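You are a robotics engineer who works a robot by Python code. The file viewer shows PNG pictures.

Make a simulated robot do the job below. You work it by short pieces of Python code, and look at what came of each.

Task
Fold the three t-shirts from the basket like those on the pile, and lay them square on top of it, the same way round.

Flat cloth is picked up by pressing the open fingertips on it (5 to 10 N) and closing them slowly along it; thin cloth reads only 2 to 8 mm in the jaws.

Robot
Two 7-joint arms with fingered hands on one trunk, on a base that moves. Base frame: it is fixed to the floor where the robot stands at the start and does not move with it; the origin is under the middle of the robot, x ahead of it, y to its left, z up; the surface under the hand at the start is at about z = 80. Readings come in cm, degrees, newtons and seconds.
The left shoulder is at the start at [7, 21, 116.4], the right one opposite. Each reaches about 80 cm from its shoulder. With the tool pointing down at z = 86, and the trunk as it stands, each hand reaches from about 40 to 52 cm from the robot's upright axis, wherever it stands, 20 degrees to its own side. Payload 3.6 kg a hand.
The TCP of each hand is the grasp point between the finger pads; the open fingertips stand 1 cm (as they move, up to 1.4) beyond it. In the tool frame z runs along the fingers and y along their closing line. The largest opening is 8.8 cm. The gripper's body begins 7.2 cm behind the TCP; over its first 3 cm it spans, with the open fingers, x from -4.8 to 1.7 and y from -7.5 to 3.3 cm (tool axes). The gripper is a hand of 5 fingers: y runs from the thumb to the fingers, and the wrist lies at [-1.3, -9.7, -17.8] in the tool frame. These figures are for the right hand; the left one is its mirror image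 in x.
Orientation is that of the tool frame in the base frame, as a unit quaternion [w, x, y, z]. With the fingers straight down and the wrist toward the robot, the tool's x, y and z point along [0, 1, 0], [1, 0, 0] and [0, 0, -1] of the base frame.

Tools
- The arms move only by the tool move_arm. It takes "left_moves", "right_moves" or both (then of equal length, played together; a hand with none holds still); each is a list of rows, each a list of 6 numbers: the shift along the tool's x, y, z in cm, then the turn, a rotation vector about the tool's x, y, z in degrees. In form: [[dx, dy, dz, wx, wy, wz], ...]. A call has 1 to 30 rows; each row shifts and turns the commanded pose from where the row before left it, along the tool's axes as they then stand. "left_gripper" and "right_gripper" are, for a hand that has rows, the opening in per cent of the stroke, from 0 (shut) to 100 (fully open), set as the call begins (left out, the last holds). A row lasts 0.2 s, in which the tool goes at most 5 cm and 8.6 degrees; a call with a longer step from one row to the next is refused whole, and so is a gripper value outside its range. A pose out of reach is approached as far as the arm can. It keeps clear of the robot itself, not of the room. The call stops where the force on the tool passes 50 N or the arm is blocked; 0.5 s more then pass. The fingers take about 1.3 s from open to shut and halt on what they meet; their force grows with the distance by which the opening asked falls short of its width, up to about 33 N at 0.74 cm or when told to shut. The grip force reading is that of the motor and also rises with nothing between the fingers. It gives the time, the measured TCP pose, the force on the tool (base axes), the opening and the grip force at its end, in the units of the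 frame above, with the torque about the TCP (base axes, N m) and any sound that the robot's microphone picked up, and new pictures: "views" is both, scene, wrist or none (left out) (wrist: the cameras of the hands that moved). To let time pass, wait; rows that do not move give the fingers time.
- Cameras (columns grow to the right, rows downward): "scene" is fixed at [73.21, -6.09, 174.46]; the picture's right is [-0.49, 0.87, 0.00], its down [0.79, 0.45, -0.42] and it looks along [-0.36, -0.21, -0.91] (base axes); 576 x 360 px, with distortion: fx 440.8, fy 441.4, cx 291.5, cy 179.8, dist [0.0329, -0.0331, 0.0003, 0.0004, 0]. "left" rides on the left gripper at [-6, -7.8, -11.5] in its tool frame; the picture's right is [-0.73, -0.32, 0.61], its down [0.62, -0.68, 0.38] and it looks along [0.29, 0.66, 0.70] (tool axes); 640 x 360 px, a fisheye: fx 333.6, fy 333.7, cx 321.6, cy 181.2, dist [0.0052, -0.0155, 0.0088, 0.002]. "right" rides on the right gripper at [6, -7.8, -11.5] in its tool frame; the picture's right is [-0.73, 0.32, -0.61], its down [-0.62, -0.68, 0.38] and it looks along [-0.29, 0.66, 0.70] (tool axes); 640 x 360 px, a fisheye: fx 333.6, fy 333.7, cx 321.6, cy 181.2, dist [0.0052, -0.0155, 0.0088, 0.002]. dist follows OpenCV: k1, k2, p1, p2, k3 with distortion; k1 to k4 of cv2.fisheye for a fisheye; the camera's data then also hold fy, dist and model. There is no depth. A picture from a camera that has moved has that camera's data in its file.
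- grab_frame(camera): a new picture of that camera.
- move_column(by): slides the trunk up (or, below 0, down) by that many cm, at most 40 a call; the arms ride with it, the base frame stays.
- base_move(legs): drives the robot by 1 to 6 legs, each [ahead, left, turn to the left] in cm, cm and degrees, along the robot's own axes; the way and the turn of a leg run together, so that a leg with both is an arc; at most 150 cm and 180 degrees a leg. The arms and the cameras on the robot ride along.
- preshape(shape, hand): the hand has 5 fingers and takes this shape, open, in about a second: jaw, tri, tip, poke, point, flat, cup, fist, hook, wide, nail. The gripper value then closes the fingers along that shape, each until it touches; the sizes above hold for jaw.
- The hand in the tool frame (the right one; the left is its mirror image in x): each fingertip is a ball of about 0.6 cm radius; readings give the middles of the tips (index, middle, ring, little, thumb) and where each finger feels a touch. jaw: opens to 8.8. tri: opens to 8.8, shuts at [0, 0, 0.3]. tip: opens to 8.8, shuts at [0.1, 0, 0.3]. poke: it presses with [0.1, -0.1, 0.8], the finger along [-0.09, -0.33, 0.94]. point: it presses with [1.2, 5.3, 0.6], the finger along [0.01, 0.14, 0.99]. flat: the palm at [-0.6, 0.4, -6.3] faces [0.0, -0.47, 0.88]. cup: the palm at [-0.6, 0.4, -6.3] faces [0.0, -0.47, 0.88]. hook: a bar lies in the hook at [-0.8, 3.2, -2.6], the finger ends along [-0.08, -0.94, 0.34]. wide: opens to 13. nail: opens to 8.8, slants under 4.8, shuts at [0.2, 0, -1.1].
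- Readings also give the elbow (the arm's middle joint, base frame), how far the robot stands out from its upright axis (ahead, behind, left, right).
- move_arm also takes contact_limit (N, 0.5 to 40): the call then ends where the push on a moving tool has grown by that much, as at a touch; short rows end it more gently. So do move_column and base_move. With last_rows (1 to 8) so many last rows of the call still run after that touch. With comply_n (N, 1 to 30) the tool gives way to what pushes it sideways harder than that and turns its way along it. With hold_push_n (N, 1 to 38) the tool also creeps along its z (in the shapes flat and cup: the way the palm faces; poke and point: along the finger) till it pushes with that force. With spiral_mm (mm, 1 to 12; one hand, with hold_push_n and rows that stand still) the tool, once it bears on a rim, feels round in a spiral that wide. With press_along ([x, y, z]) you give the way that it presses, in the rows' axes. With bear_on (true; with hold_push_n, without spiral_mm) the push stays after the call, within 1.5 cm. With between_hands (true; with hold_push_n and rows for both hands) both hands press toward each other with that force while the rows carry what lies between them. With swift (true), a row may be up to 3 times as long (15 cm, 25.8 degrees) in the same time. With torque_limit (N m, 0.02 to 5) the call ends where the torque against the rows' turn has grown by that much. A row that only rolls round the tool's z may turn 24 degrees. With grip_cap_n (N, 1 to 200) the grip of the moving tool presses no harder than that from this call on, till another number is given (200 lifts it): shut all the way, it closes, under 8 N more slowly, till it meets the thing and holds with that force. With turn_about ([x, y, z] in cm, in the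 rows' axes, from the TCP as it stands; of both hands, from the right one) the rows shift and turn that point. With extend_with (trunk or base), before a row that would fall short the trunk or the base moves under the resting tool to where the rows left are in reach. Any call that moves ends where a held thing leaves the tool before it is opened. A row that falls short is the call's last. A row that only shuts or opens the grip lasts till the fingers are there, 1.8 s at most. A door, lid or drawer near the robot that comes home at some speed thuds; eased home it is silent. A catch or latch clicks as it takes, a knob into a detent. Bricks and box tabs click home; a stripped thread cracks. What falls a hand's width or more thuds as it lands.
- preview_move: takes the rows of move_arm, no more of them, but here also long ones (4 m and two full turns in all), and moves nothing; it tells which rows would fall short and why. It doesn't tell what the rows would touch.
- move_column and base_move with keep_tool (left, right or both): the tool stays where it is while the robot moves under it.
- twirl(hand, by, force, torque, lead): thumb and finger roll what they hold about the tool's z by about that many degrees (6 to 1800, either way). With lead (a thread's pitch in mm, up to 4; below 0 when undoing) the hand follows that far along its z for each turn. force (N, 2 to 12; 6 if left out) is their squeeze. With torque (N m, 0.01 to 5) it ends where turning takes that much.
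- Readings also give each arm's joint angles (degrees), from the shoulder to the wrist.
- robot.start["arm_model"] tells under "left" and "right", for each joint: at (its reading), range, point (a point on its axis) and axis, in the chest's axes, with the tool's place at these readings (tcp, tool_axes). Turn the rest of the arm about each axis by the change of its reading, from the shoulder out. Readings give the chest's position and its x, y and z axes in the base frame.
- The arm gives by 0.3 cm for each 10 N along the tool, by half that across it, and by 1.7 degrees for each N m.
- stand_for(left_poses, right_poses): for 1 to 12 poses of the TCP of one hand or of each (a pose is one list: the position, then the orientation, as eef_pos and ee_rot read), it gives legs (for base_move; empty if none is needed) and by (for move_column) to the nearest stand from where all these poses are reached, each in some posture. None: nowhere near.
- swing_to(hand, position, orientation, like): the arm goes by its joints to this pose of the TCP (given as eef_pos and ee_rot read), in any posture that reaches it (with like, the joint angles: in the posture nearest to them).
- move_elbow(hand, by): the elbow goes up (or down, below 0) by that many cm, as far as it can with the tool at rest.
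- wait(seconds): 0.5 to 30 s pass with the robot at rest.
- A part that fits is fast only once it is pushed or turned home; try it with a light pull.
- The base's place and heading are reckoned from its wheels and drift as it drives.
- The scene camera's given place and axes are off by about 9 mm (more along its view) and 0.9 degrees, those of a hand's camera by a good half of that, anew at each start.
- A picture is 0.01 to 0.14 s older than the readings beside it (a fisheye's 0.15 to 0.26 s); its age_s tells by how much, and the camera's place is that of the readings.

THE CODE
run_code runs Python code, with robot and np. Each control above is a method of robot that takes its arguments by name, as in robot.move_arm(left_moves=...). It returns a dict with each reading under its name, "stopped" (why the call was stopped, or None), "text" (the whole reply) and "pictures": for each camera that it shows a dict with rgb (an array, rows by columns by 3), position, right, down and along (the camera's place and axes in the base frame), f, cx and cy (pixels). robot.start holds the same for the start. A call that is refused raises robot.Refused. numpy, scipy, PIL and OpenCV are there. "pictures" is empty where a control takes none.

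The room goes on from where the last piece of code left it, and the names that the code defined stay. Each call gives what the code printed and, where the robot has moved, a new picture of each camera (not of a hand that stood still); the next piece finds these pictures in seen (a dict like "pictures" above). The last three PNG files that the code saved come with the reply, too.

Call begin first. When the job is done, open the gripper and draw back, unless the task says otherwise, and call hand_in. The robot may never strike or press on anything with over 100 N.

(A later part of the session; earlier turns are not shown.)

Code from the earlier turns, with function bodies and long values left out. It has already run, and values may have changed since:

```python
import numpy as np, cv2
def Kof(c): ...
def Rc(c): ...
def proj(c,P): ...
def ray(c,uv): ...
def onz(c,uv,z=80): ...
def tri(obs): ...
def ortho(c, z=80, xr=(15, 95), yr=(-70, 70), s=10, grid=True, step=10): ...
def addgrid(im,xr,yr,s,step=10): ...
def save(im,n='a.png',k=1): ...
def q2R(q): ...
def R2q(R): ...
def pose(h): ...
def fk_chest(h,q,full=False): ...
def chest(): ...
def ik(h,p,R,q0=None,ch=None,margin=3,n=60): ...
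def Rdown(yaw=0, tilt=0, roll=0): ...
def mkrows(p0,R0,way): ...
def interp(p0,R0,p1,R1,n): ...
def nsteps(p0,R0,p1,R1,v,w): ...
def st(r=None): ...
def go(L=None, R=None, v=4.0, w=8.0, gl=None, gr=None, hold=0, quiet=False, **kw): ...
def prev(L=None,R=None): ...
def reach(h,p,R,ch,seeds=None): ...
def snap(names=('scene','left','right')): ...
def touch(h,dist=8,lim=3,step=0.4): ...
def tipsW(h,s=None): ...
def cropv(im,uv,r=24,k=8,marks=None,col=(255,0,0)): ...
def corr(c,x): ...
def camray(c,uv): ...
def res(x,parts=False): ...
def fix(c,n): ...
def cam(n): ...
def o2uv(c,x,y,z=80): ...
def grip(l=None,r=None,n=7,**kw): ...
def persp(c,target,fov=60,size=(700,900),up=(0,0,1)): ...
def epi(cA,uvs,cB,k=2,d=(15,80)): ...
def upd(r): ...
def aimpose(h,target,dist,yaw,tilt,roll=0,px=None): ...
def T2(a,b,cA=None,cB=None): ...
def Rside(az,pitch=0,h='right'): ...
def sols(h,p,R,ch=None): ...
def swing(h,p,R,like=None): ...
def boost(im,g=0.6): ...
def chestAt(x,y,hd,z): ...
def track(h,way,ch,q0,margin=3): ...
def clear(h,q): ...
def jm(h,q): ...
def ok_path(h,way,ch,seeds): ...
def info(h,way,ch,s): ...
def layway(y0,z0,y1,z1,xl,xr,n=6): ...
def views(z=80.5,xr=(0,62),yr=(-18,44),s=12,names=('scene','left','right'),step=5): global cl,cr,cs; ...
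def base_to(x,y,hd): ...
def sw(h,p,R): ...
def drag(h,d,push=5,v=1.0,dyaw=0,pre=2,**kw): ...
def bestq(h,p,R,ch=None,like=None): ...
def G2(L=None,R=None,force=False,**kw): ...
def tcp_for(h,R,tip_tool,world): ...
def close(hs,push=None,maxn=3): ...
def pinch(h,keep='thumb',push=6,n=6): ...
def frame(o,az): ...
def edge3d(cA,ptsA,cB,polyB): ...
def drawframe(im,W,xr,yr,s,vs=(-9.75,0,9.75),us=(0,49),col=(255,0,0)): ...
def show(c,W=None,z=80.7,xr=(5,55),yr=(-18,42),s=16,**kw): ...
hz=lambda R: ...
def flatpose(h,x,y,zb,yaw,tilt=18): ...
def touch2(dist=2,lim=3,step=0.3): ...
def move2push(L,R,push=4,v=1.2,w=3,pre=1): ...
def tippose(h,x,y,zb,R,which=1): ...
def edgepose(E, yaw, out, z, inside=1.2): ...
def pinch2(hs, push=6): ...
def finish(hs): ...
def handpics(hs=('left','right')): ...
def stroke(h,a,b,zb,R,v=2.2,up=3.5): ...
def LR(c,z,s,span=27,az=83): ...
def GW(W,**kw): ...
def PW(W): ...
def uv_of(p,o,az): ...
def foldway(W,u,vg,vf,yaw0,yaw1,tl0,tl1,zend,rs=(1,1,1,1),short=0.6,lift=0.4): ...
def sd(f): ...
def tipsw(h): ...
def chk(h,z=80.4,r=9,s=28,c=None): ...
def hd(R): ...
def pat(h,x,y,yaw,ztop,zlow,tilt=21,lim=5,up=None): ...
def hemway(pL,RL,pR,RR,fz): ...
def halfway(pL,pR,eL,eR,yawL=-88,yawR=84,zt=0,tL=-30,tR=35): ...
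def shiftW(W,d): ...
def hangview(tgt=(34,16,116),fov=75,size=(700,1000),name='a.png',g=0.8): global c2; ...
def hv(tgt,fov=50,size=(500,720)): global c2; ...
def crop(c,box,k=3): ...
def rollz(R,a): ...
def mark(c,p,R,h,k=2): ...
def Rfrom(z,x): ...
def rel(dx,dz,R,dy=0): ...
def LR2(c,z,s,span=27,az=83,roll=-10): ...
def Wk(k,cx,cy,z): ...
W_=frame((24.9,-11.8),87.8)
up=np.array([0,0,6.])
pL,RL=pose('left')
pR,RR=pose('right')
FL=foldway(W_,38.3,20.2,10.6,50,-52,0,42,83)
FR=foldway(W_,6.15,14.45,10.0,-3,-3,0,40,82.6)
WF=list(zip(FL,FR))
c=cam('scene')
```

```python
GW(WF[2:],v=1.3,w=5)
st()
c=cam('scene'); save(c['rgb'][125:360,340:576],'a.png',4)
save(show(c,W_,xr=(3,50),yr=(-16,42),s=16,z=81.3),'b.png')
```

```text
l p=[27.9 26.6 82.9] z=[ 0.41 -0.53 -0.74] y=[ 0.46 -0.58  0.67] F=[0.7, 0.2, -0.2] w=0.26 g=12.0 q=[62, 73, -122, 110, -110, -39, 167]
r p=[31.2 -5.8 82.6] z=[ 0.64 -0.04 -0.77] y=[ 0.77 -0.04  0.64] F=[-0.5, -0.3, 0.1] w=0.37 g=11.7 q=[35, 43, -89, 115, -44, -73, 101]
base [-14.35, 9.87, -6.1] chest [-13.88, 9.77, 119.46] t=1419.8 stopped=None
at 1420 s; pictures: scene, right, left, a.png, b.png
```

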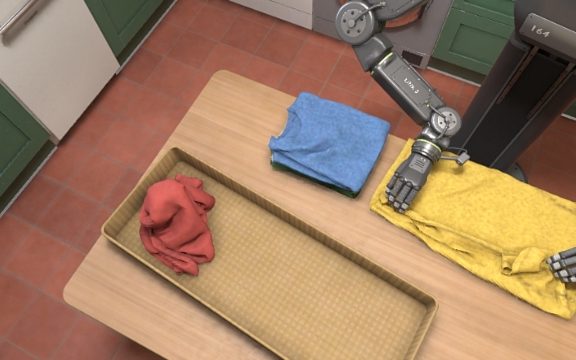

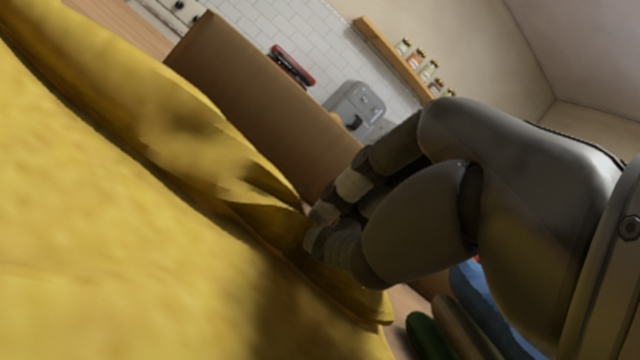

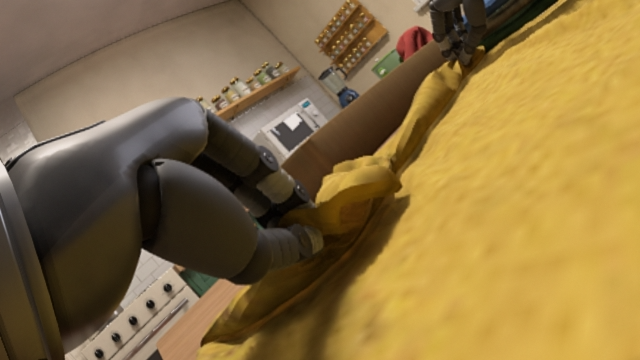

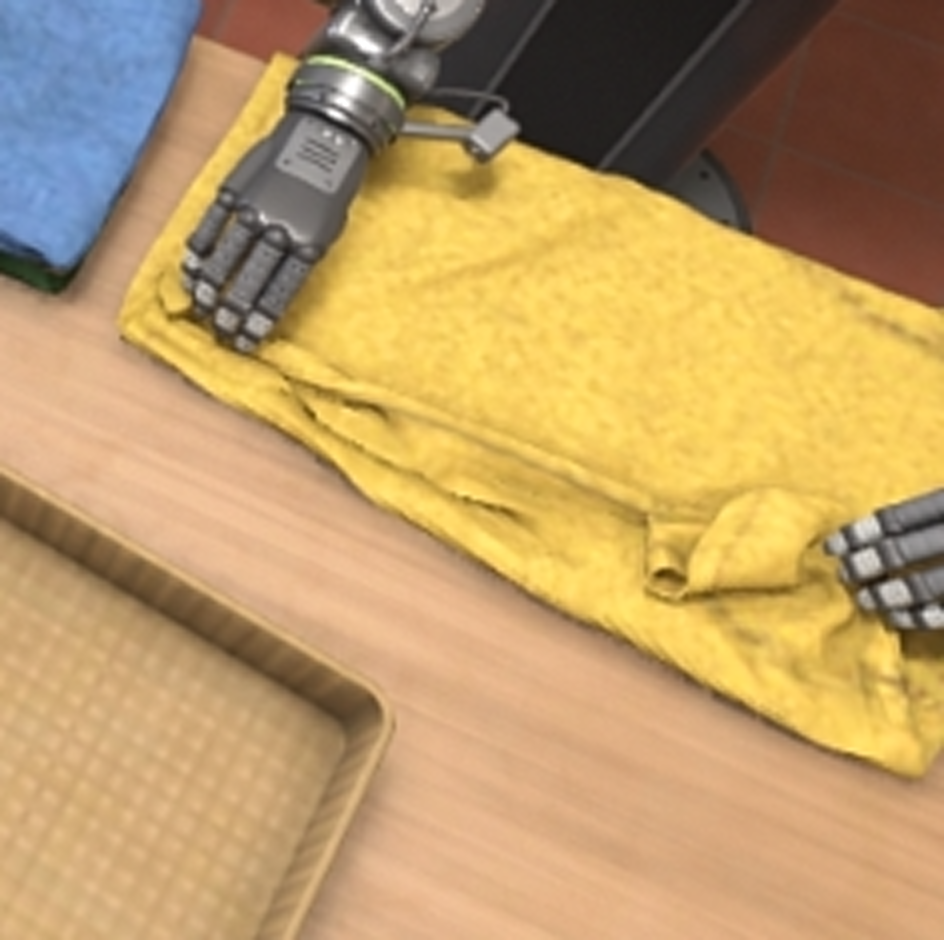

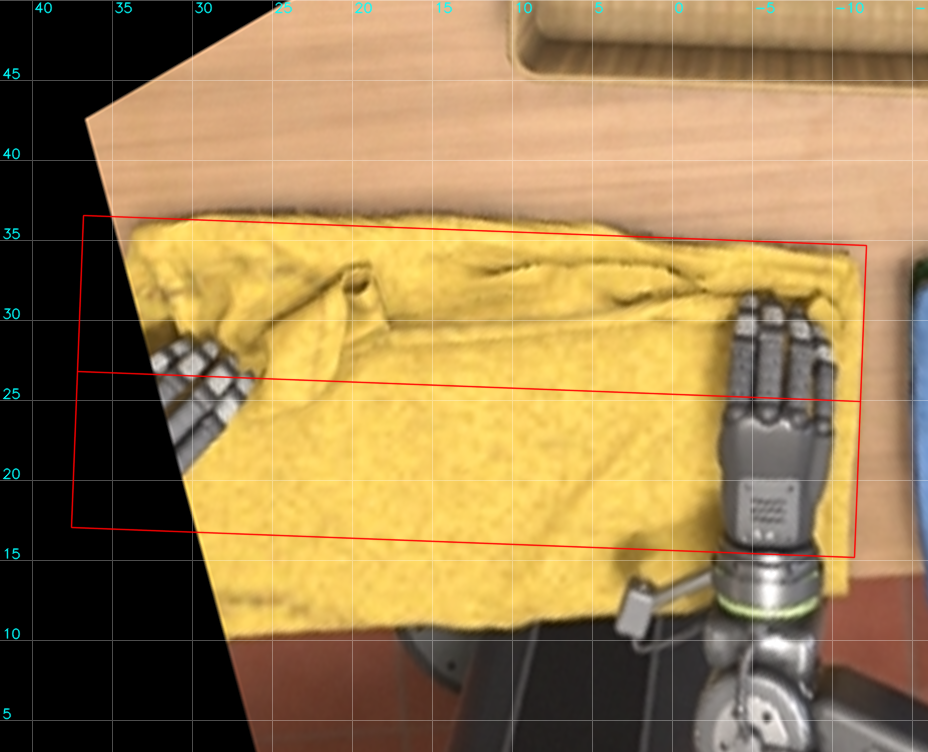

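```python
pL,RL=pose('left');pR,RR=pose('right')
G2(L=(pL+np.array([-1.1,0.2,0]),RL),v=0.7)
grip(30,30)
pL,RL=pose('left');pR,RR=pose('right')
def hz(R):
    d=R[:,2].copy(); d[2]=0; return d/np.linalg.norm(d)
G2(L=(pL-3.5*hz(RL)+np.array([0,0,0.2]),RL),R=(pR-4.0*hz(RR)+np.array([0,0,0.2]),RR),v=1.0)
upd(robot.move_column(by=8)); st()
base_to(-22,10,-6)
c=cam('scene'); save(c['rgb'][125:360,340:576],'a.png',4)
cR=cam('right');cL=cam('left')
save(boost(persp(cR,(32,-2,81.5),fov=70,size=(1000,600))['rgb'],0.8),'b.png')
save(boost(persp(cL,(30,20,81.5),fov=70,size=(1000,600))['rgb'],0.8),'c.png')
```

```text
l p=[24.6 29.5 91.1] z=[ 0.41 -0.53 -0.74] y=[ 0.46 -0.59  0.67] F=[-0.5, 0.0, 0.2] w=2.68 g=0.0 q=[63, 79, -127, 112, -117, -42, 170]
r p=[27.4 -5.5 90.8] z=[ 0.64 -0.04 -0.77] y=[ 0.77 -0.04  0.64] F=[0.7, 0.7, 0.2] w=2.73 g=0.1 q=[22, 44, -80, 120, -50, -72, 96]
base [-14.35, 9.87, -6.1] chest [-14.0, 9.64, 127.27] t=1425.8 stopped=None
at 1428 s; pictures: scene, right, left, a.png, b.png, c.png
```

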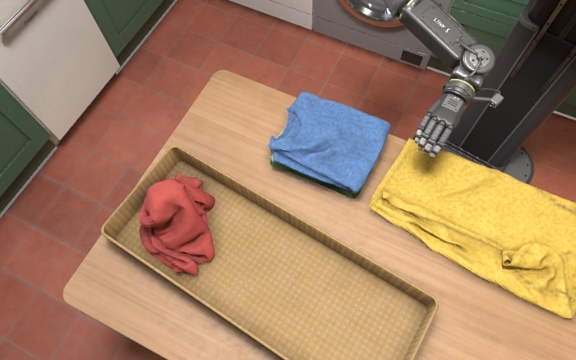

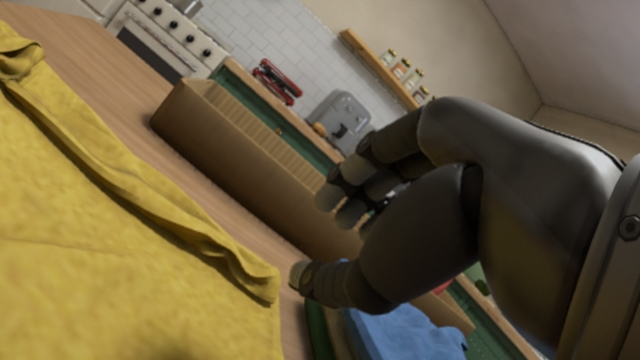

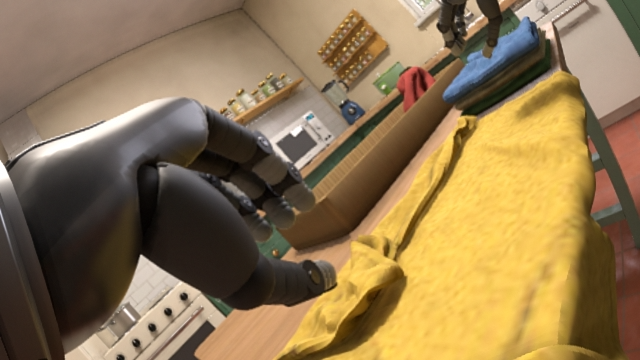

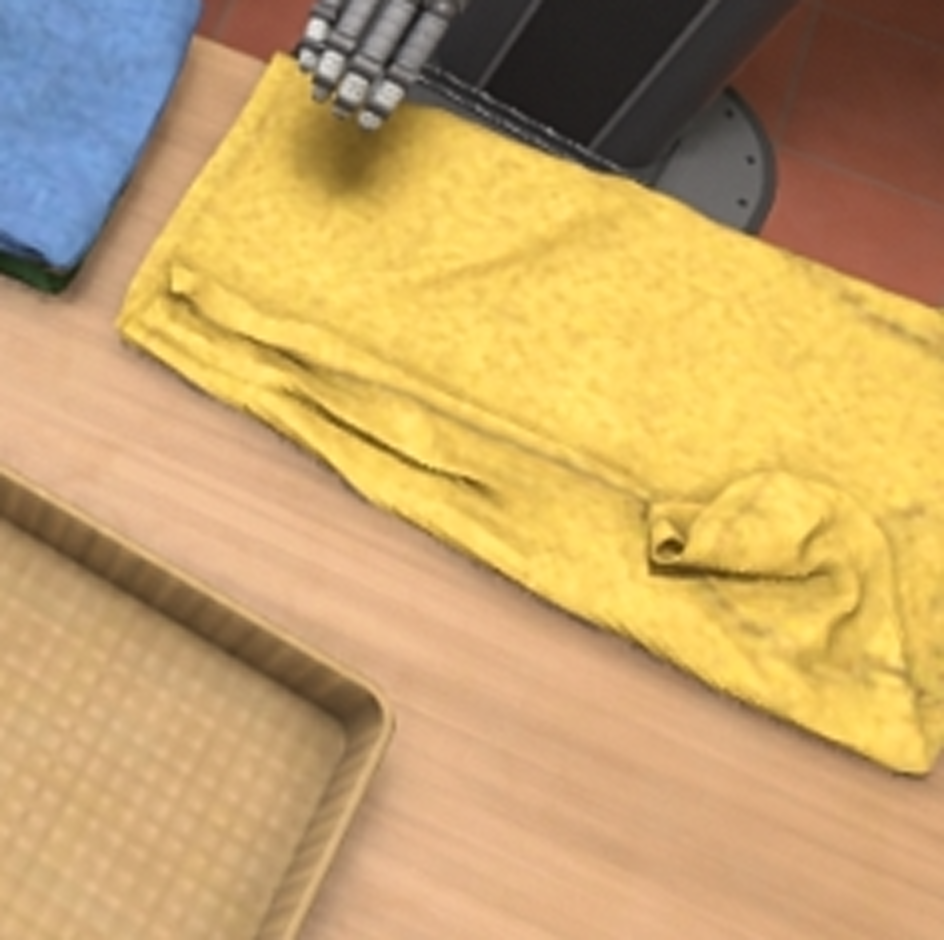

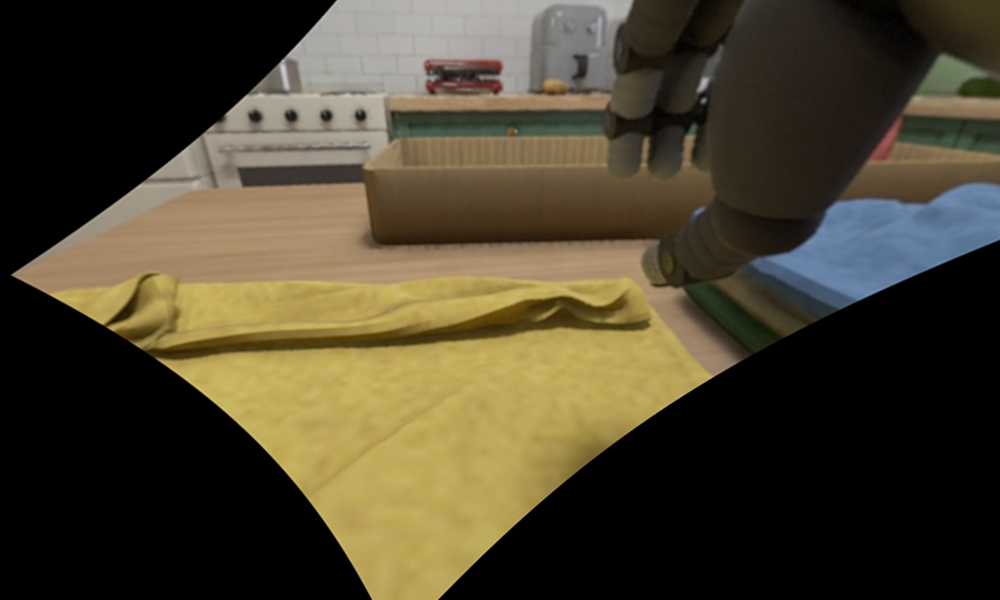

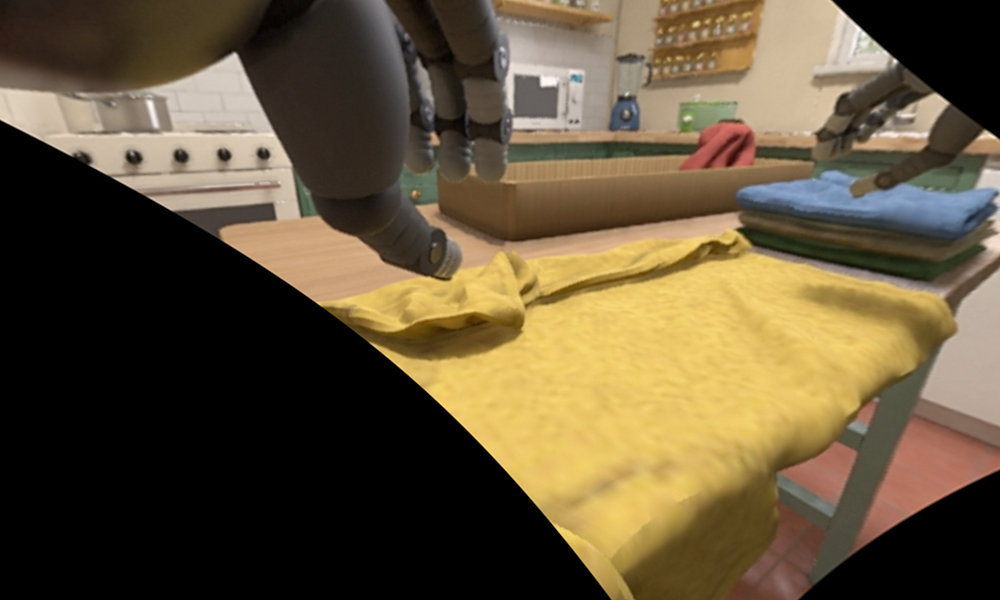

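```python
pL,RL=pose('left')
G2(L=(pL+np.array([6,0,8]),RL),R=(np.array([26,-4,96.]),Rdown(35,5)),v=4)
print(bestq('left',np.array([24,32,98.]),Rdown(-20,0)))
sw('left',np.array([24,32,98.]),Rdown(-20,0)); st()
cR=cam('right');cL=cam('left')
save(show(cL,W_,xr=(10,42),yr=(0,40),s=24,z=81.5),'a.png')
save(show(cR,W_,xr=(10,42),yr=(-14,40),s=20,z=81.5),'b.png')
```

```text
Traceback (most recent call last):
  File "code288", line 2, in <module>
    G2(L=(pL+np.array([6,0,8]),RL),R=(np.array([26,-4,96.]),Rdown(35,5)),v=4)
    ~~^^^^^^^^^^^^^^^^^^^^^^^^^^^^^^^^^^^^^^^^^^^^^^^^^^^^^^^^^^^^^^^^^^^^^^^
  File "code50", line 25, in G2
    if not tx.startswith('every') and not force: raise RuntimeError('\n'.join(l for l in tx.split('\n') if 'fingertips' not in l))
                                                 ^^^^^^^^^^^^^^^^^^^^^^^^^^^^^^^^^^^^^^^^^^^^^^^^^^^^^^^^^^^^^^^^^^^^^^^^^^^^^^^^^
RuntimeError: left hand would fall short: row 1 (row 1: joint 3, 7 at its end (1 is at the shoulder); short by 5.1 cm and 1.0 degrees; another posture of the arm reaches the last pose; with extend_with the robot looks for a place from which the rows are in reach)
at 1428 s; pictures: scene
```

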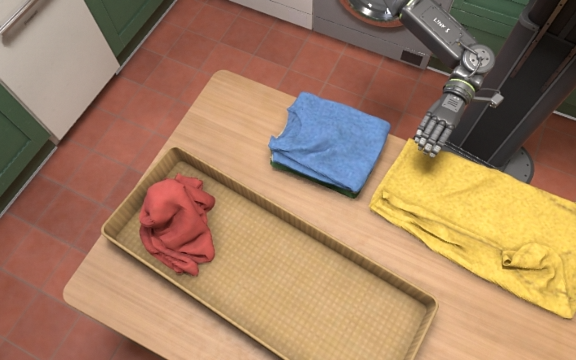

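```python
upd(robot.move_column(by=6))
q=bestq('left',np.array([24,32,102.]),Rdown(-20,0)); print(q)
sw('left',np.array([24,32,102.]),Rdown(-20,0)); 
upd(robot.move_column(by=-5))
G2(R=(np.array([26,-4,96.]),Rdown(35,5)),v=4)
st()
cR=cam('right');cL=cam('left')
save(show(cL,W_,xr=(10,42),yr=(0,40),s=24,z=81.5),'a.png')
save(show(cR,W_,xr=(10,42),yr=(-14,40),s=20,z=81.5),'b.png')
```

```text
[ 53.92807364  77.86062699 -79.72015062 127.77711245  38.51130327
 -48.55782578  52.80277389]
l p=[24.  32.1 97. ] z=[ 0.  0. -1.] y=[ 0.94 -0.34  0.  ] F=[-0.8, 0.4, -0.4] w=2.68 g=0.0 q=[52, 79, -77, 128, 38, -48, 52]
r p=[25.9 -3.9 96.1] z=[ 0.07  0.05 -1.  ] y=[0.81 0.57 0.09] F=[-0.4, 0.5, -0.9] w=2.73 g=0.1 q=[66, 49, -91, 114, 43, -44, 39]
base [-21.1, 10.11, -5.9] chest [-21.37, 9.82, 128.35] t=1435.4 stopped=None
at 1435 s; pictures: scene, right, left, a.png, b.png
```

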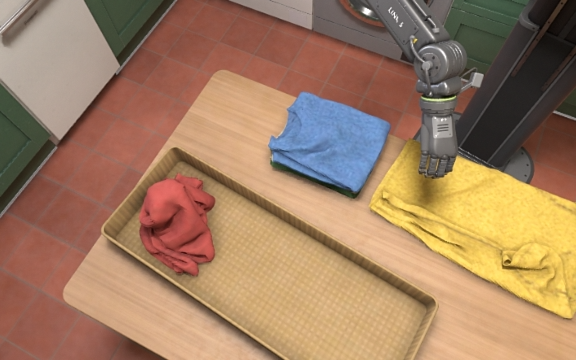

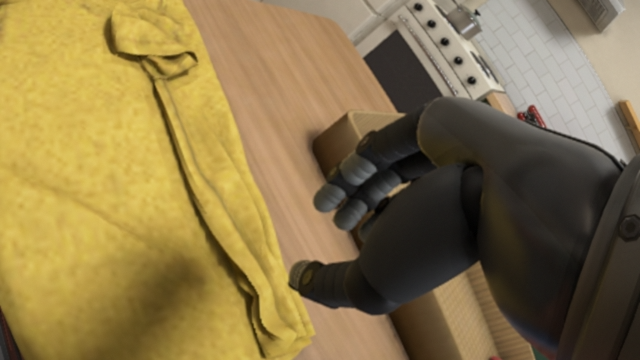

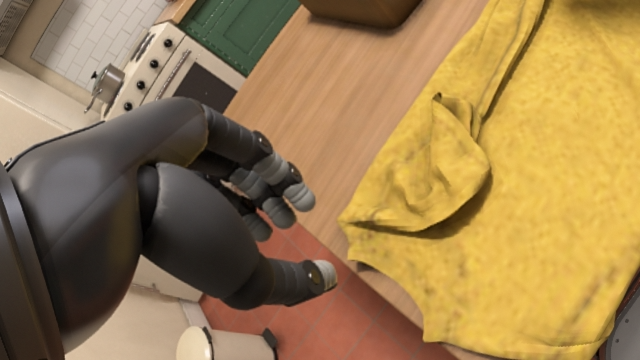

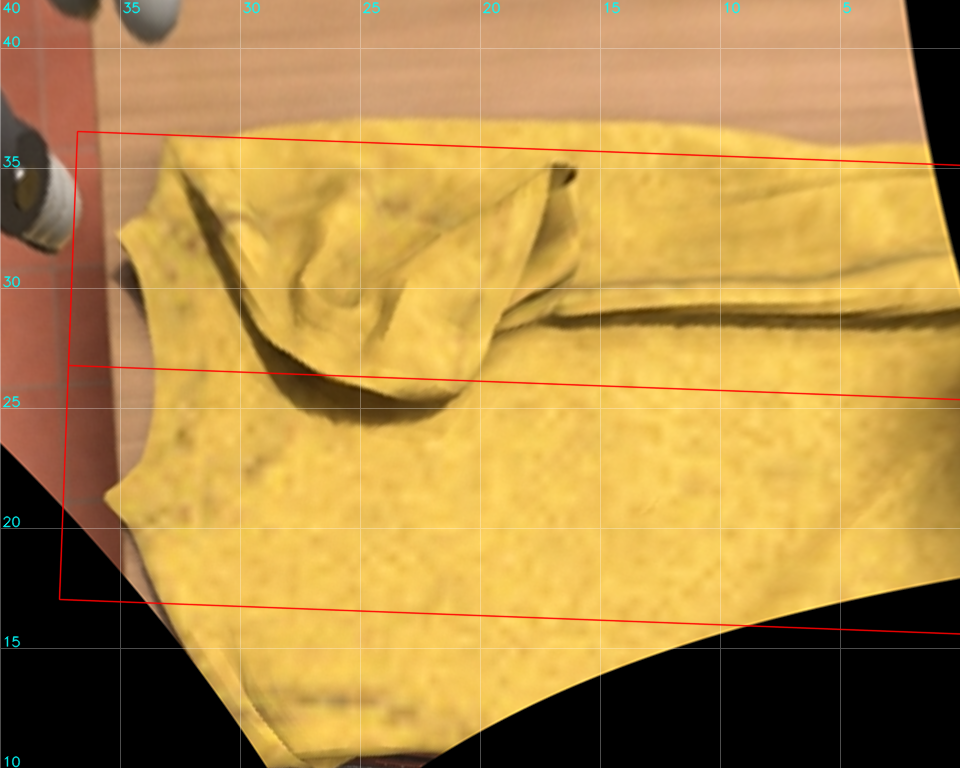

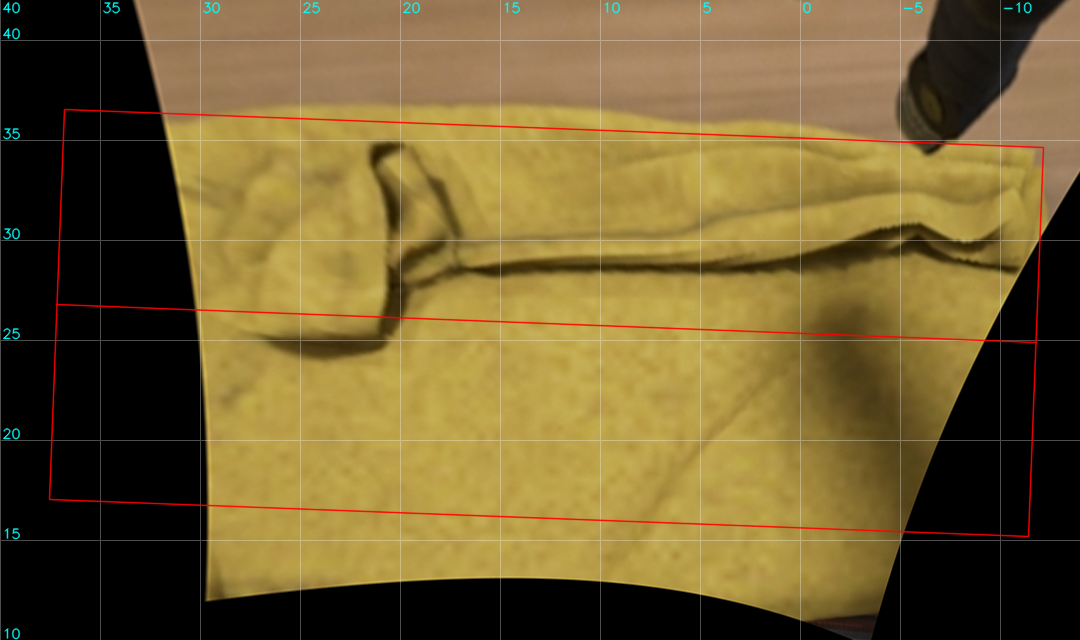

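```python
RL=Rdown(-35,0);RR=Rdown(35,0)
G2(L=(np.array([37,19.2,90.]),RL),R=(np.array([33.8,10.5,88.]),RR),v=4,gl=0,gr=0)
G2(L=(np.array([37,19.2,83.5]),RL),R=(np.array([33.8,10.5,83.]),RR),v=2.5)
touch('right',dist=2.5,step=0.3)
pR,RR=pose('right')
G2(L=(np.array([36.5,19.0,82.6]),RL),R=(pR+np.array([0,0,-0.12]),RR),v=0.6)
st()
G2(L=(np.array([29,18.6,82.4]),RL),v=1.0)
a=cam('right')['rgb']
G2(L=(np.array([23.5,18.8,82.0]),RL),v=1.0)
b=cam('right')['rgb']
st()
save(np.hstack([a[:240,:400],b[:240,:400]]),'a.png',2)
c=cam('scene'); save(c['rgb'][185:345,440:576],'b.png',5)
```

```text
l p=[36.5 19.1 82.8] z=[-0. -0. -1.] y=[ 0.82 -0.57 -0.  ] F=[-1.3, -0.2, 0.4] w=0.01 g=12.0 q=[52, 38, -83, 78, 47, -33, 26]
r p=[33.7 10.4 81.4] z=[-0.  0. -1.] y=[ 0.82  0.57 -0.  ] F=[-0.4, 0.1, 3.0] w=0.00 g=11.7 q=[56, 8, -93, 61, 43, -34, 32]
base [-21.1, 10.11, -5.9] chest [-21.41, 9.88, 128.51] t=1442.5 stopped=None
l p=[23.8 18.8 82. ] z=[ 0.01  0.   -1.  ] y=[ 0.82 -0.57  0.  ] F=[-0.2, 0.0, -0.5] w=0.01 g=12.3 q=[36, 48, -78, 106, 19, -43, 47]
r p=[33.7 10.4 81.4] z=[-0.  0. -1.] y=[ 0.82  0.57 -0.  ] F=[0.2, 0.8, 2.5] w=0.00 g=11.9 q=[56, 8, -93, 61, 44, -34, 31]
base [-21.1, 10.11, -5.9] chest [-21.47, 9.86, 128.41] t=1447.6 stopped=None
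at 1448 s; pictures: scene, right, left, a.png, b.png
```

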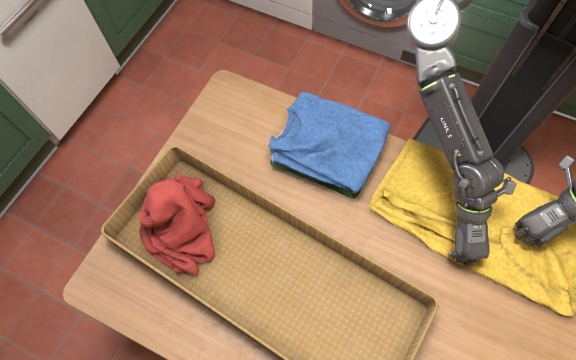

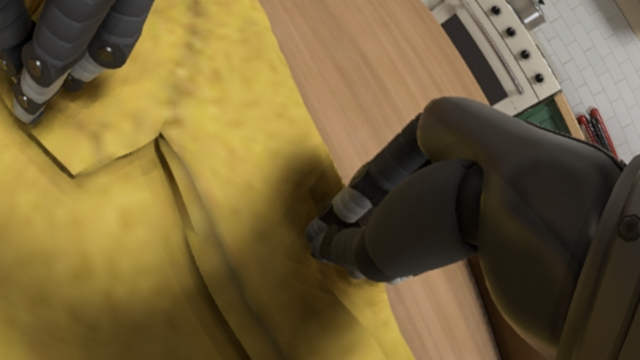

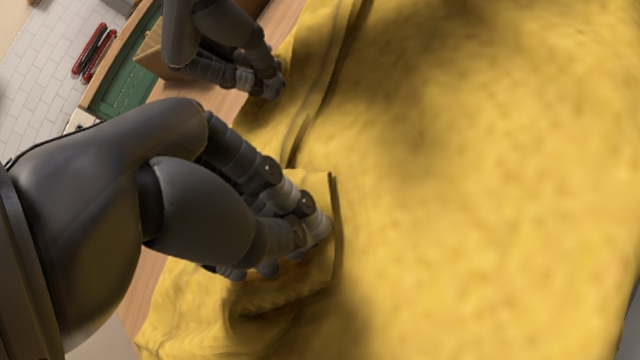

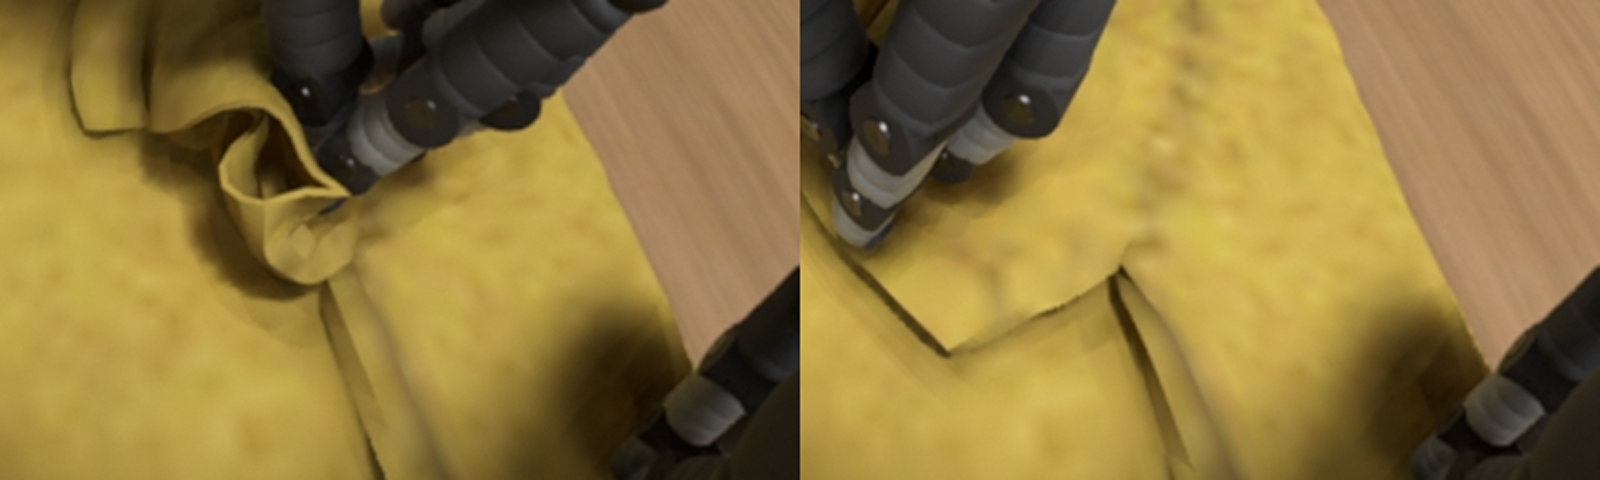

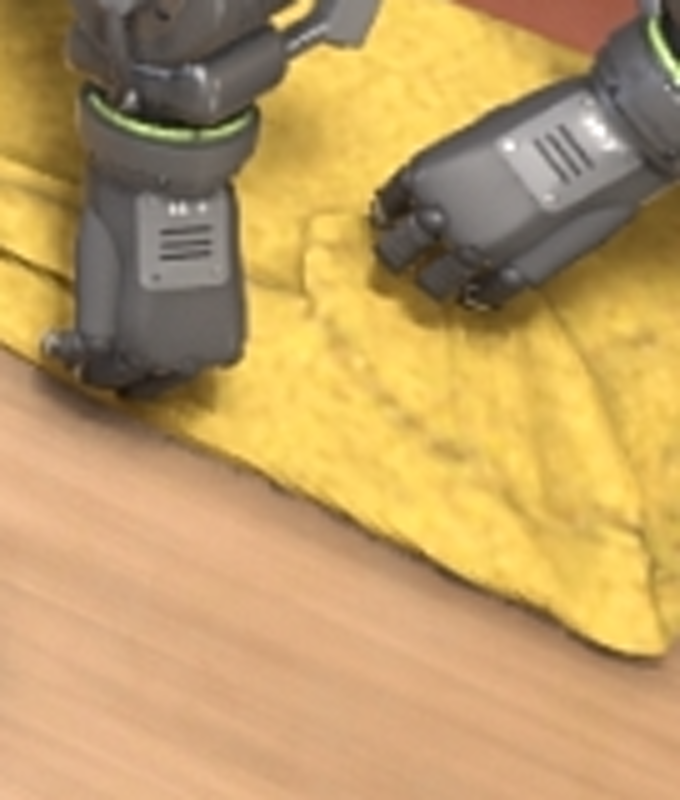

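```python
G2(L=(np.array([21.5,20.5,82.0]),RL),v=1.0)
G2(L=(np.array([17.8,21.5,82.0]),RL),v=1.0)
pR,RR=pose('right')
G2(L=(np.array([17.8,22,86.0]),RL),R=(pR+np.array([0,0,4]),RR),v=1.5)
G2(L=(np.array([24,32,97.]),Rdown(-20,0)),R=(np.array([26,-4,96.]),Rdown(35,5)),v=4)
cR=cam('right');cL=cam('left')
save(show(cL,W_,xr=(10,42),yr=(0,40),s=24,z=81.5),'a.png')
save(show(cR,W_,xr=(10,42),yr=(-14,40),s=20,z=81.5),'b.png')
```

```text
at 1457 s; pictures: scene, right, left, a.png, b.png
```

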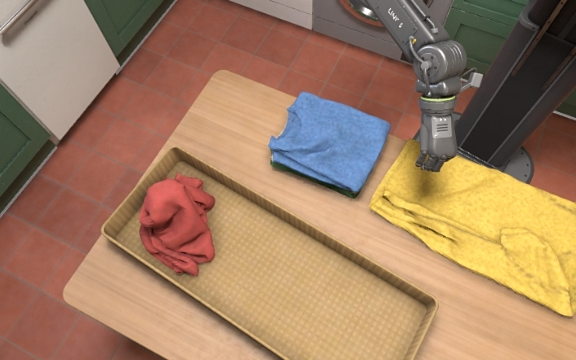

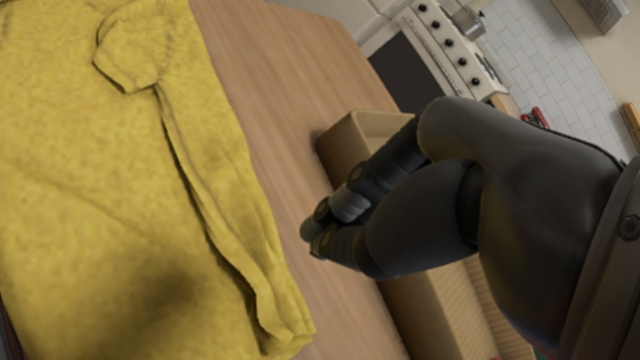

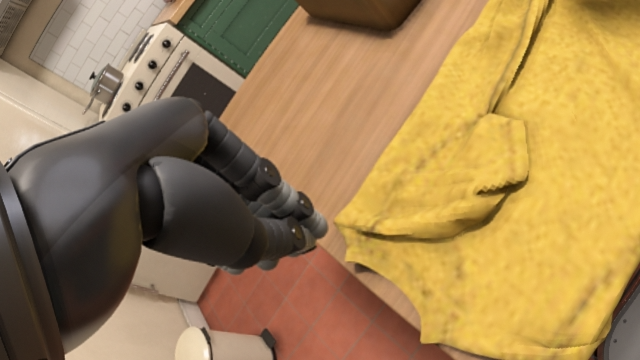

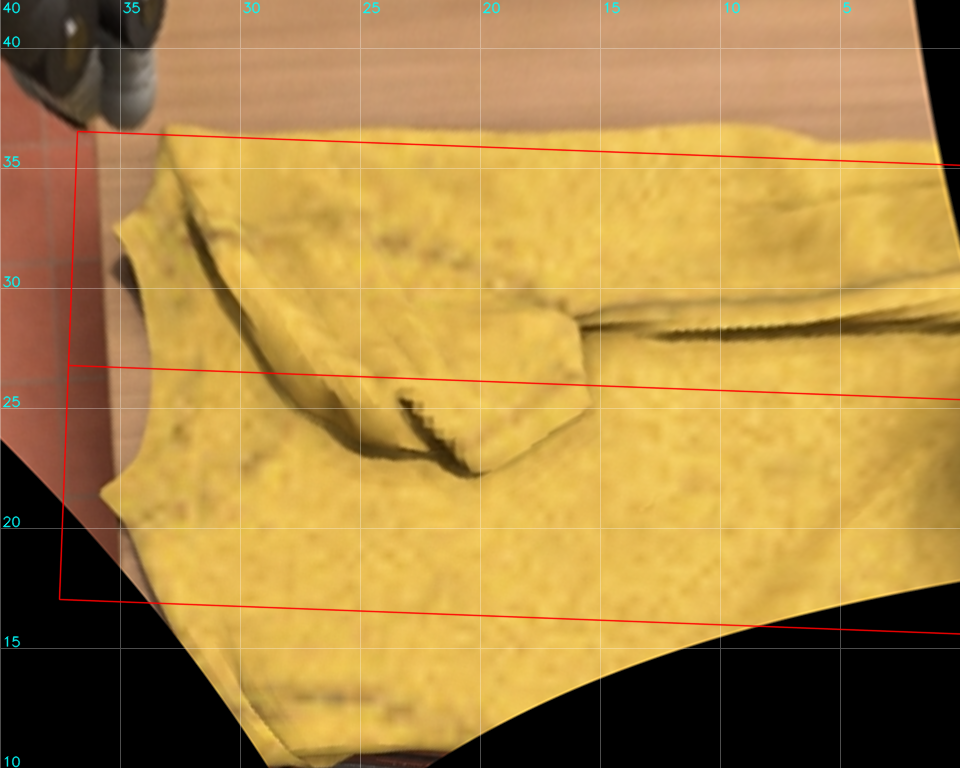

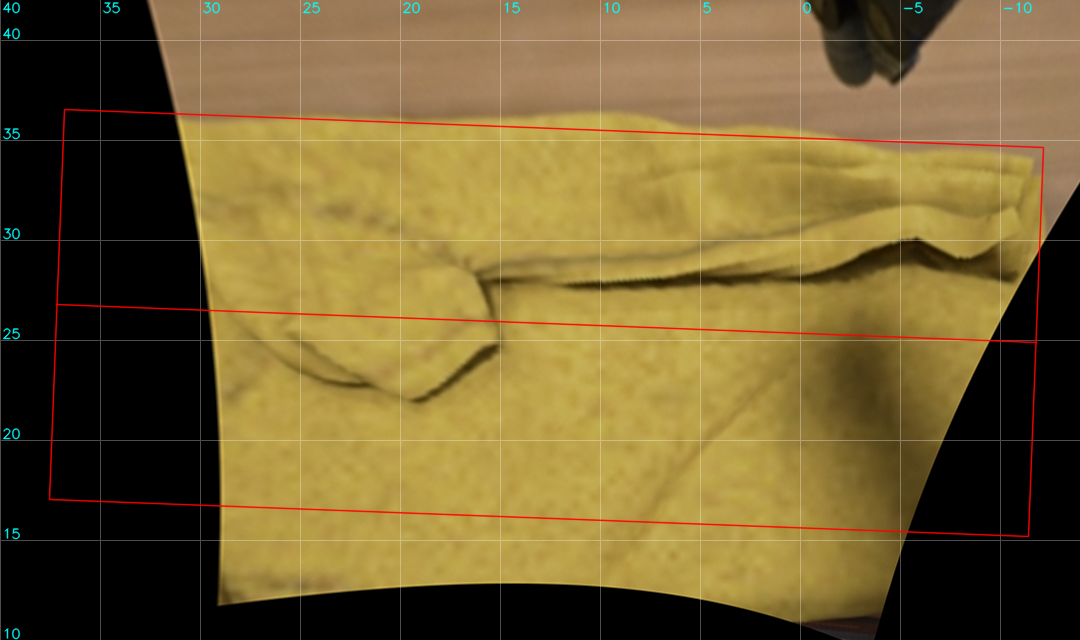

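```python
base_to(-16,10,-6)
a=W_(38,6.8);b=W_(6.5,7.0)
RL=Rdown(-5,5);RR=Rdown(0,8)
G2(L=(np.array([a[0],a[1],88.]),RL),R=(np.array([b[0],b[1],88.]),RR),v=4)
G2(L=(np.array([a[0],a[1],83.]),RL),R=(np.array([b[0],b[1],83.]),RR),v=2.5)
touch2(dist=2.5)
pL,RL=pose('left');pR,RR=pose('right')
print(prev(L=(pL+np.array([10,-0.3,0]),RL),R=(pR+np.array([7.8,0,0]),RR))[:100])
move2push((pL+np.array([10,-0.3,0]),RL),(pR+np.array([7.8,0,0]),RR),push=4)
st()
pL,RL=pose('left');pR,RR=pose('right')
G2(L=(pL+np.array([0,0,4]),RL),R=(pR+np.array([0,0,4]),RR),v=1.5)
G2(L=(np.array([28,34,96.]),Rdown(-22,0)),R=(np.array([30,-8,96.]),Rdown(25,5)),v=4,gl=45,gr=45)
base_to(-23,13,-5)
cR=cam('right');cL=cam('left');c=cam('scene')
W_=frame((32.3,-11.8),84.0)
save(show(cL,W_,xr=(3,52),yr=(-16,42),s=16,z=81),'a.png')
save(show(cR,W_,xr=(3,52),yr=(-16,42),s=16,z=81),'b.png')
save(show(c,W_,xr=(3,52),yr=(-16,42),s=16,z=81),'c.png')
```

```text
every row is in reach
left fingertips at the last pose, as now bent (base frame): [[43.1, 25.5, 81.2
l p=[43.2 25.7 81.5] z=[ 0.08 -0.01 -1.  ] y=[ 0.99 -0.08  0.08] F=[0.3, -0.2, 0.9] w=0.01 g=11.7 q=[40, 40, -69, 80, 16, -44, 63]
r p=[39.9 -5.6 81.6] z=[ 0.14 -0.   -0.99] y=[0.99 0.   0.14] F=[-1.1, 0.8, 1.6] w=0.00 g=11.7 q=[45, 26, -79, 78, 8, -48, 71]
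base [-16.46, 9.69, -6.5] chest [-16.31, 9.68, 128.43] t=1471.6 stopped=None
at 1478 s; pictures: scene, right, left, a.png, b.png, c.png
```

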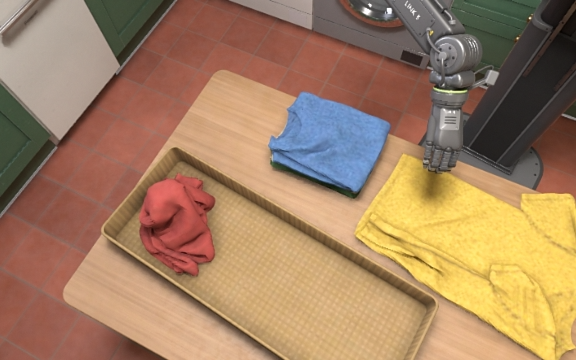

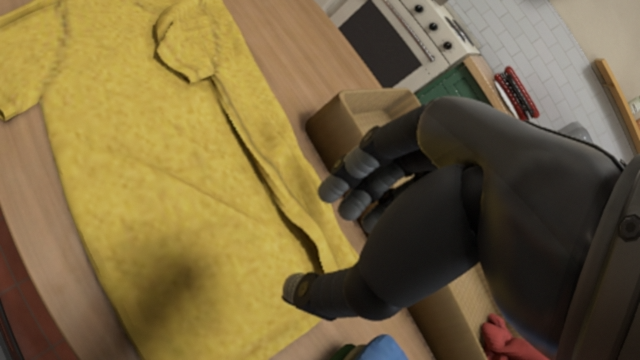

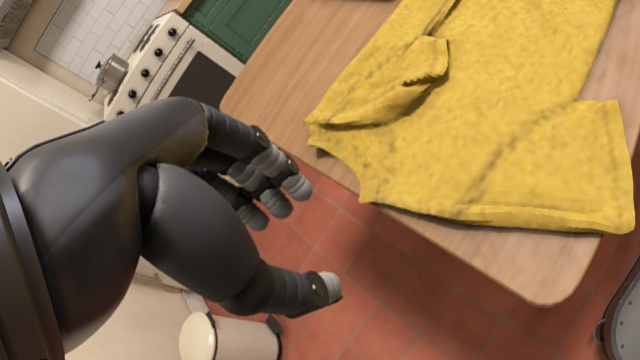

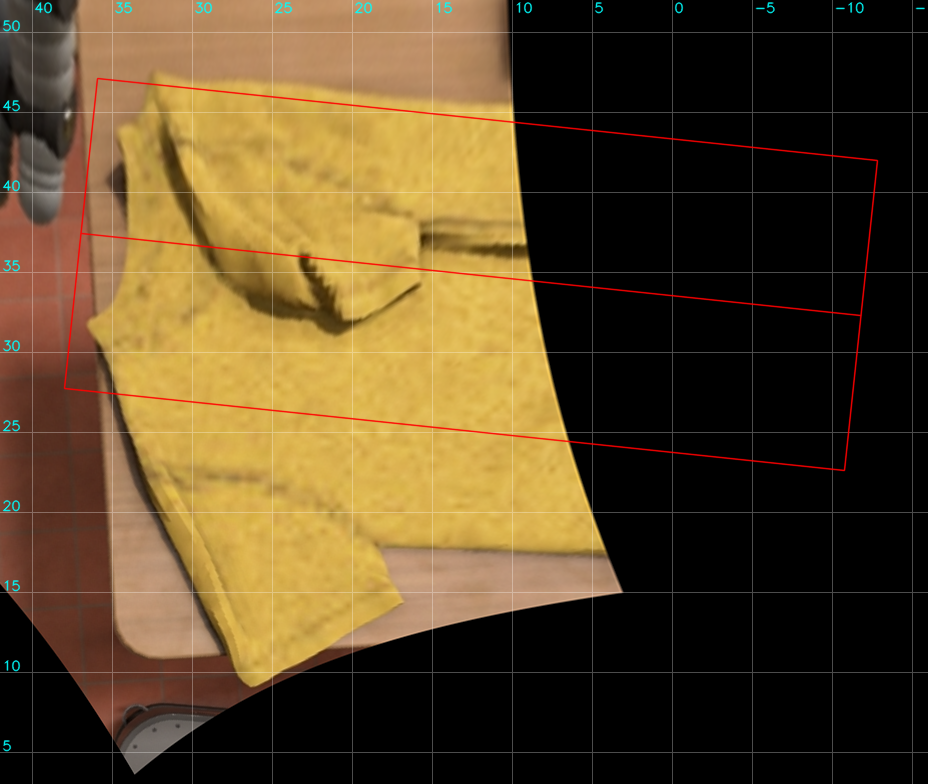

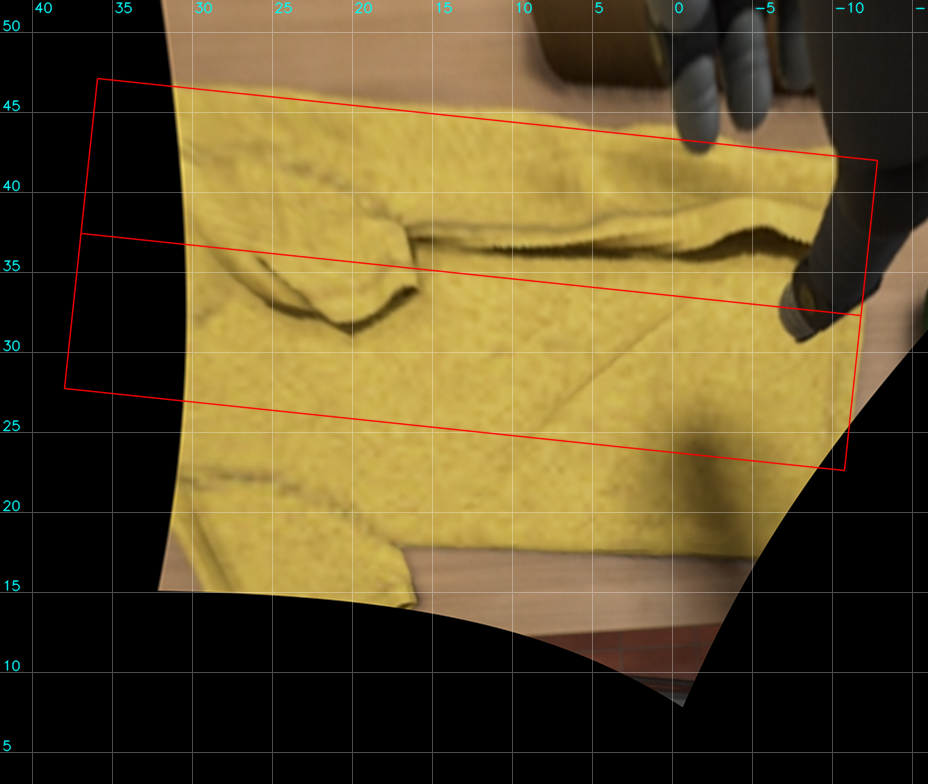

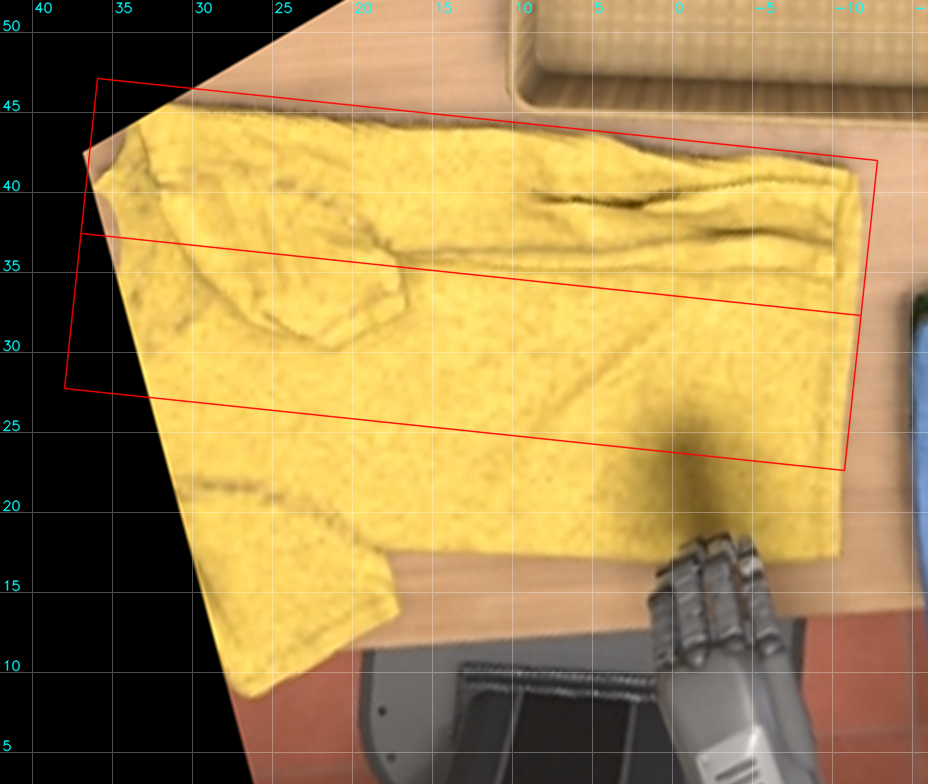

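```python
O_=(32.4,-11.6);AZ=84.7
W_=frame(O_,AZ)
base_to(-21,13,-5)
pL,RL=edgepose((16.6,29.8),-64,'thumb',83.2)
pR,RR=edgepose((17.1,-5.6),-4,'thumb',83.2)
up=np.array([0,0,6.])
print(pL,pR)
G2(L=(pL+up,RL),R=(pR+up,RR),v=4,gl=45,gr=45)
G2(L=(pL,RL),R=(pR,RR),v=2.5)
save(np.hstack([chk('left',z=80.8),chk('right',z=80.6)]),'a.png')
st()
```

```text
[17.12604538 28.72144714 83.2       ] [18.29707686 -5.68370777 83.2       ]
l p=[17.1 28.8 83. ] z=[ 0.03 -0.06 -1.  ] y=[ 0.44 -0.9   0.07] F=[0.5, 0.1, -0.1] w=3.84 g=0.0 q=[35, 66, -82, 112, 57, -20, -9]
r p=[18.4 -5.6 83.1] z=[ 0.08 -0.01 -1.  ] y=[ 0.99 -0.07  0.08] F=[0.4, 1.1, 0.5] w=3.86 g=0.1 q=[32, 49, -82, 116, -4, -67, 85]
base [-20.84, 12.95, -5.0] chest [-20.89, 13.0, 128.43] t=1483.1 stopped=None
at 1483 s; pictures: scene, right, left, a.png
```

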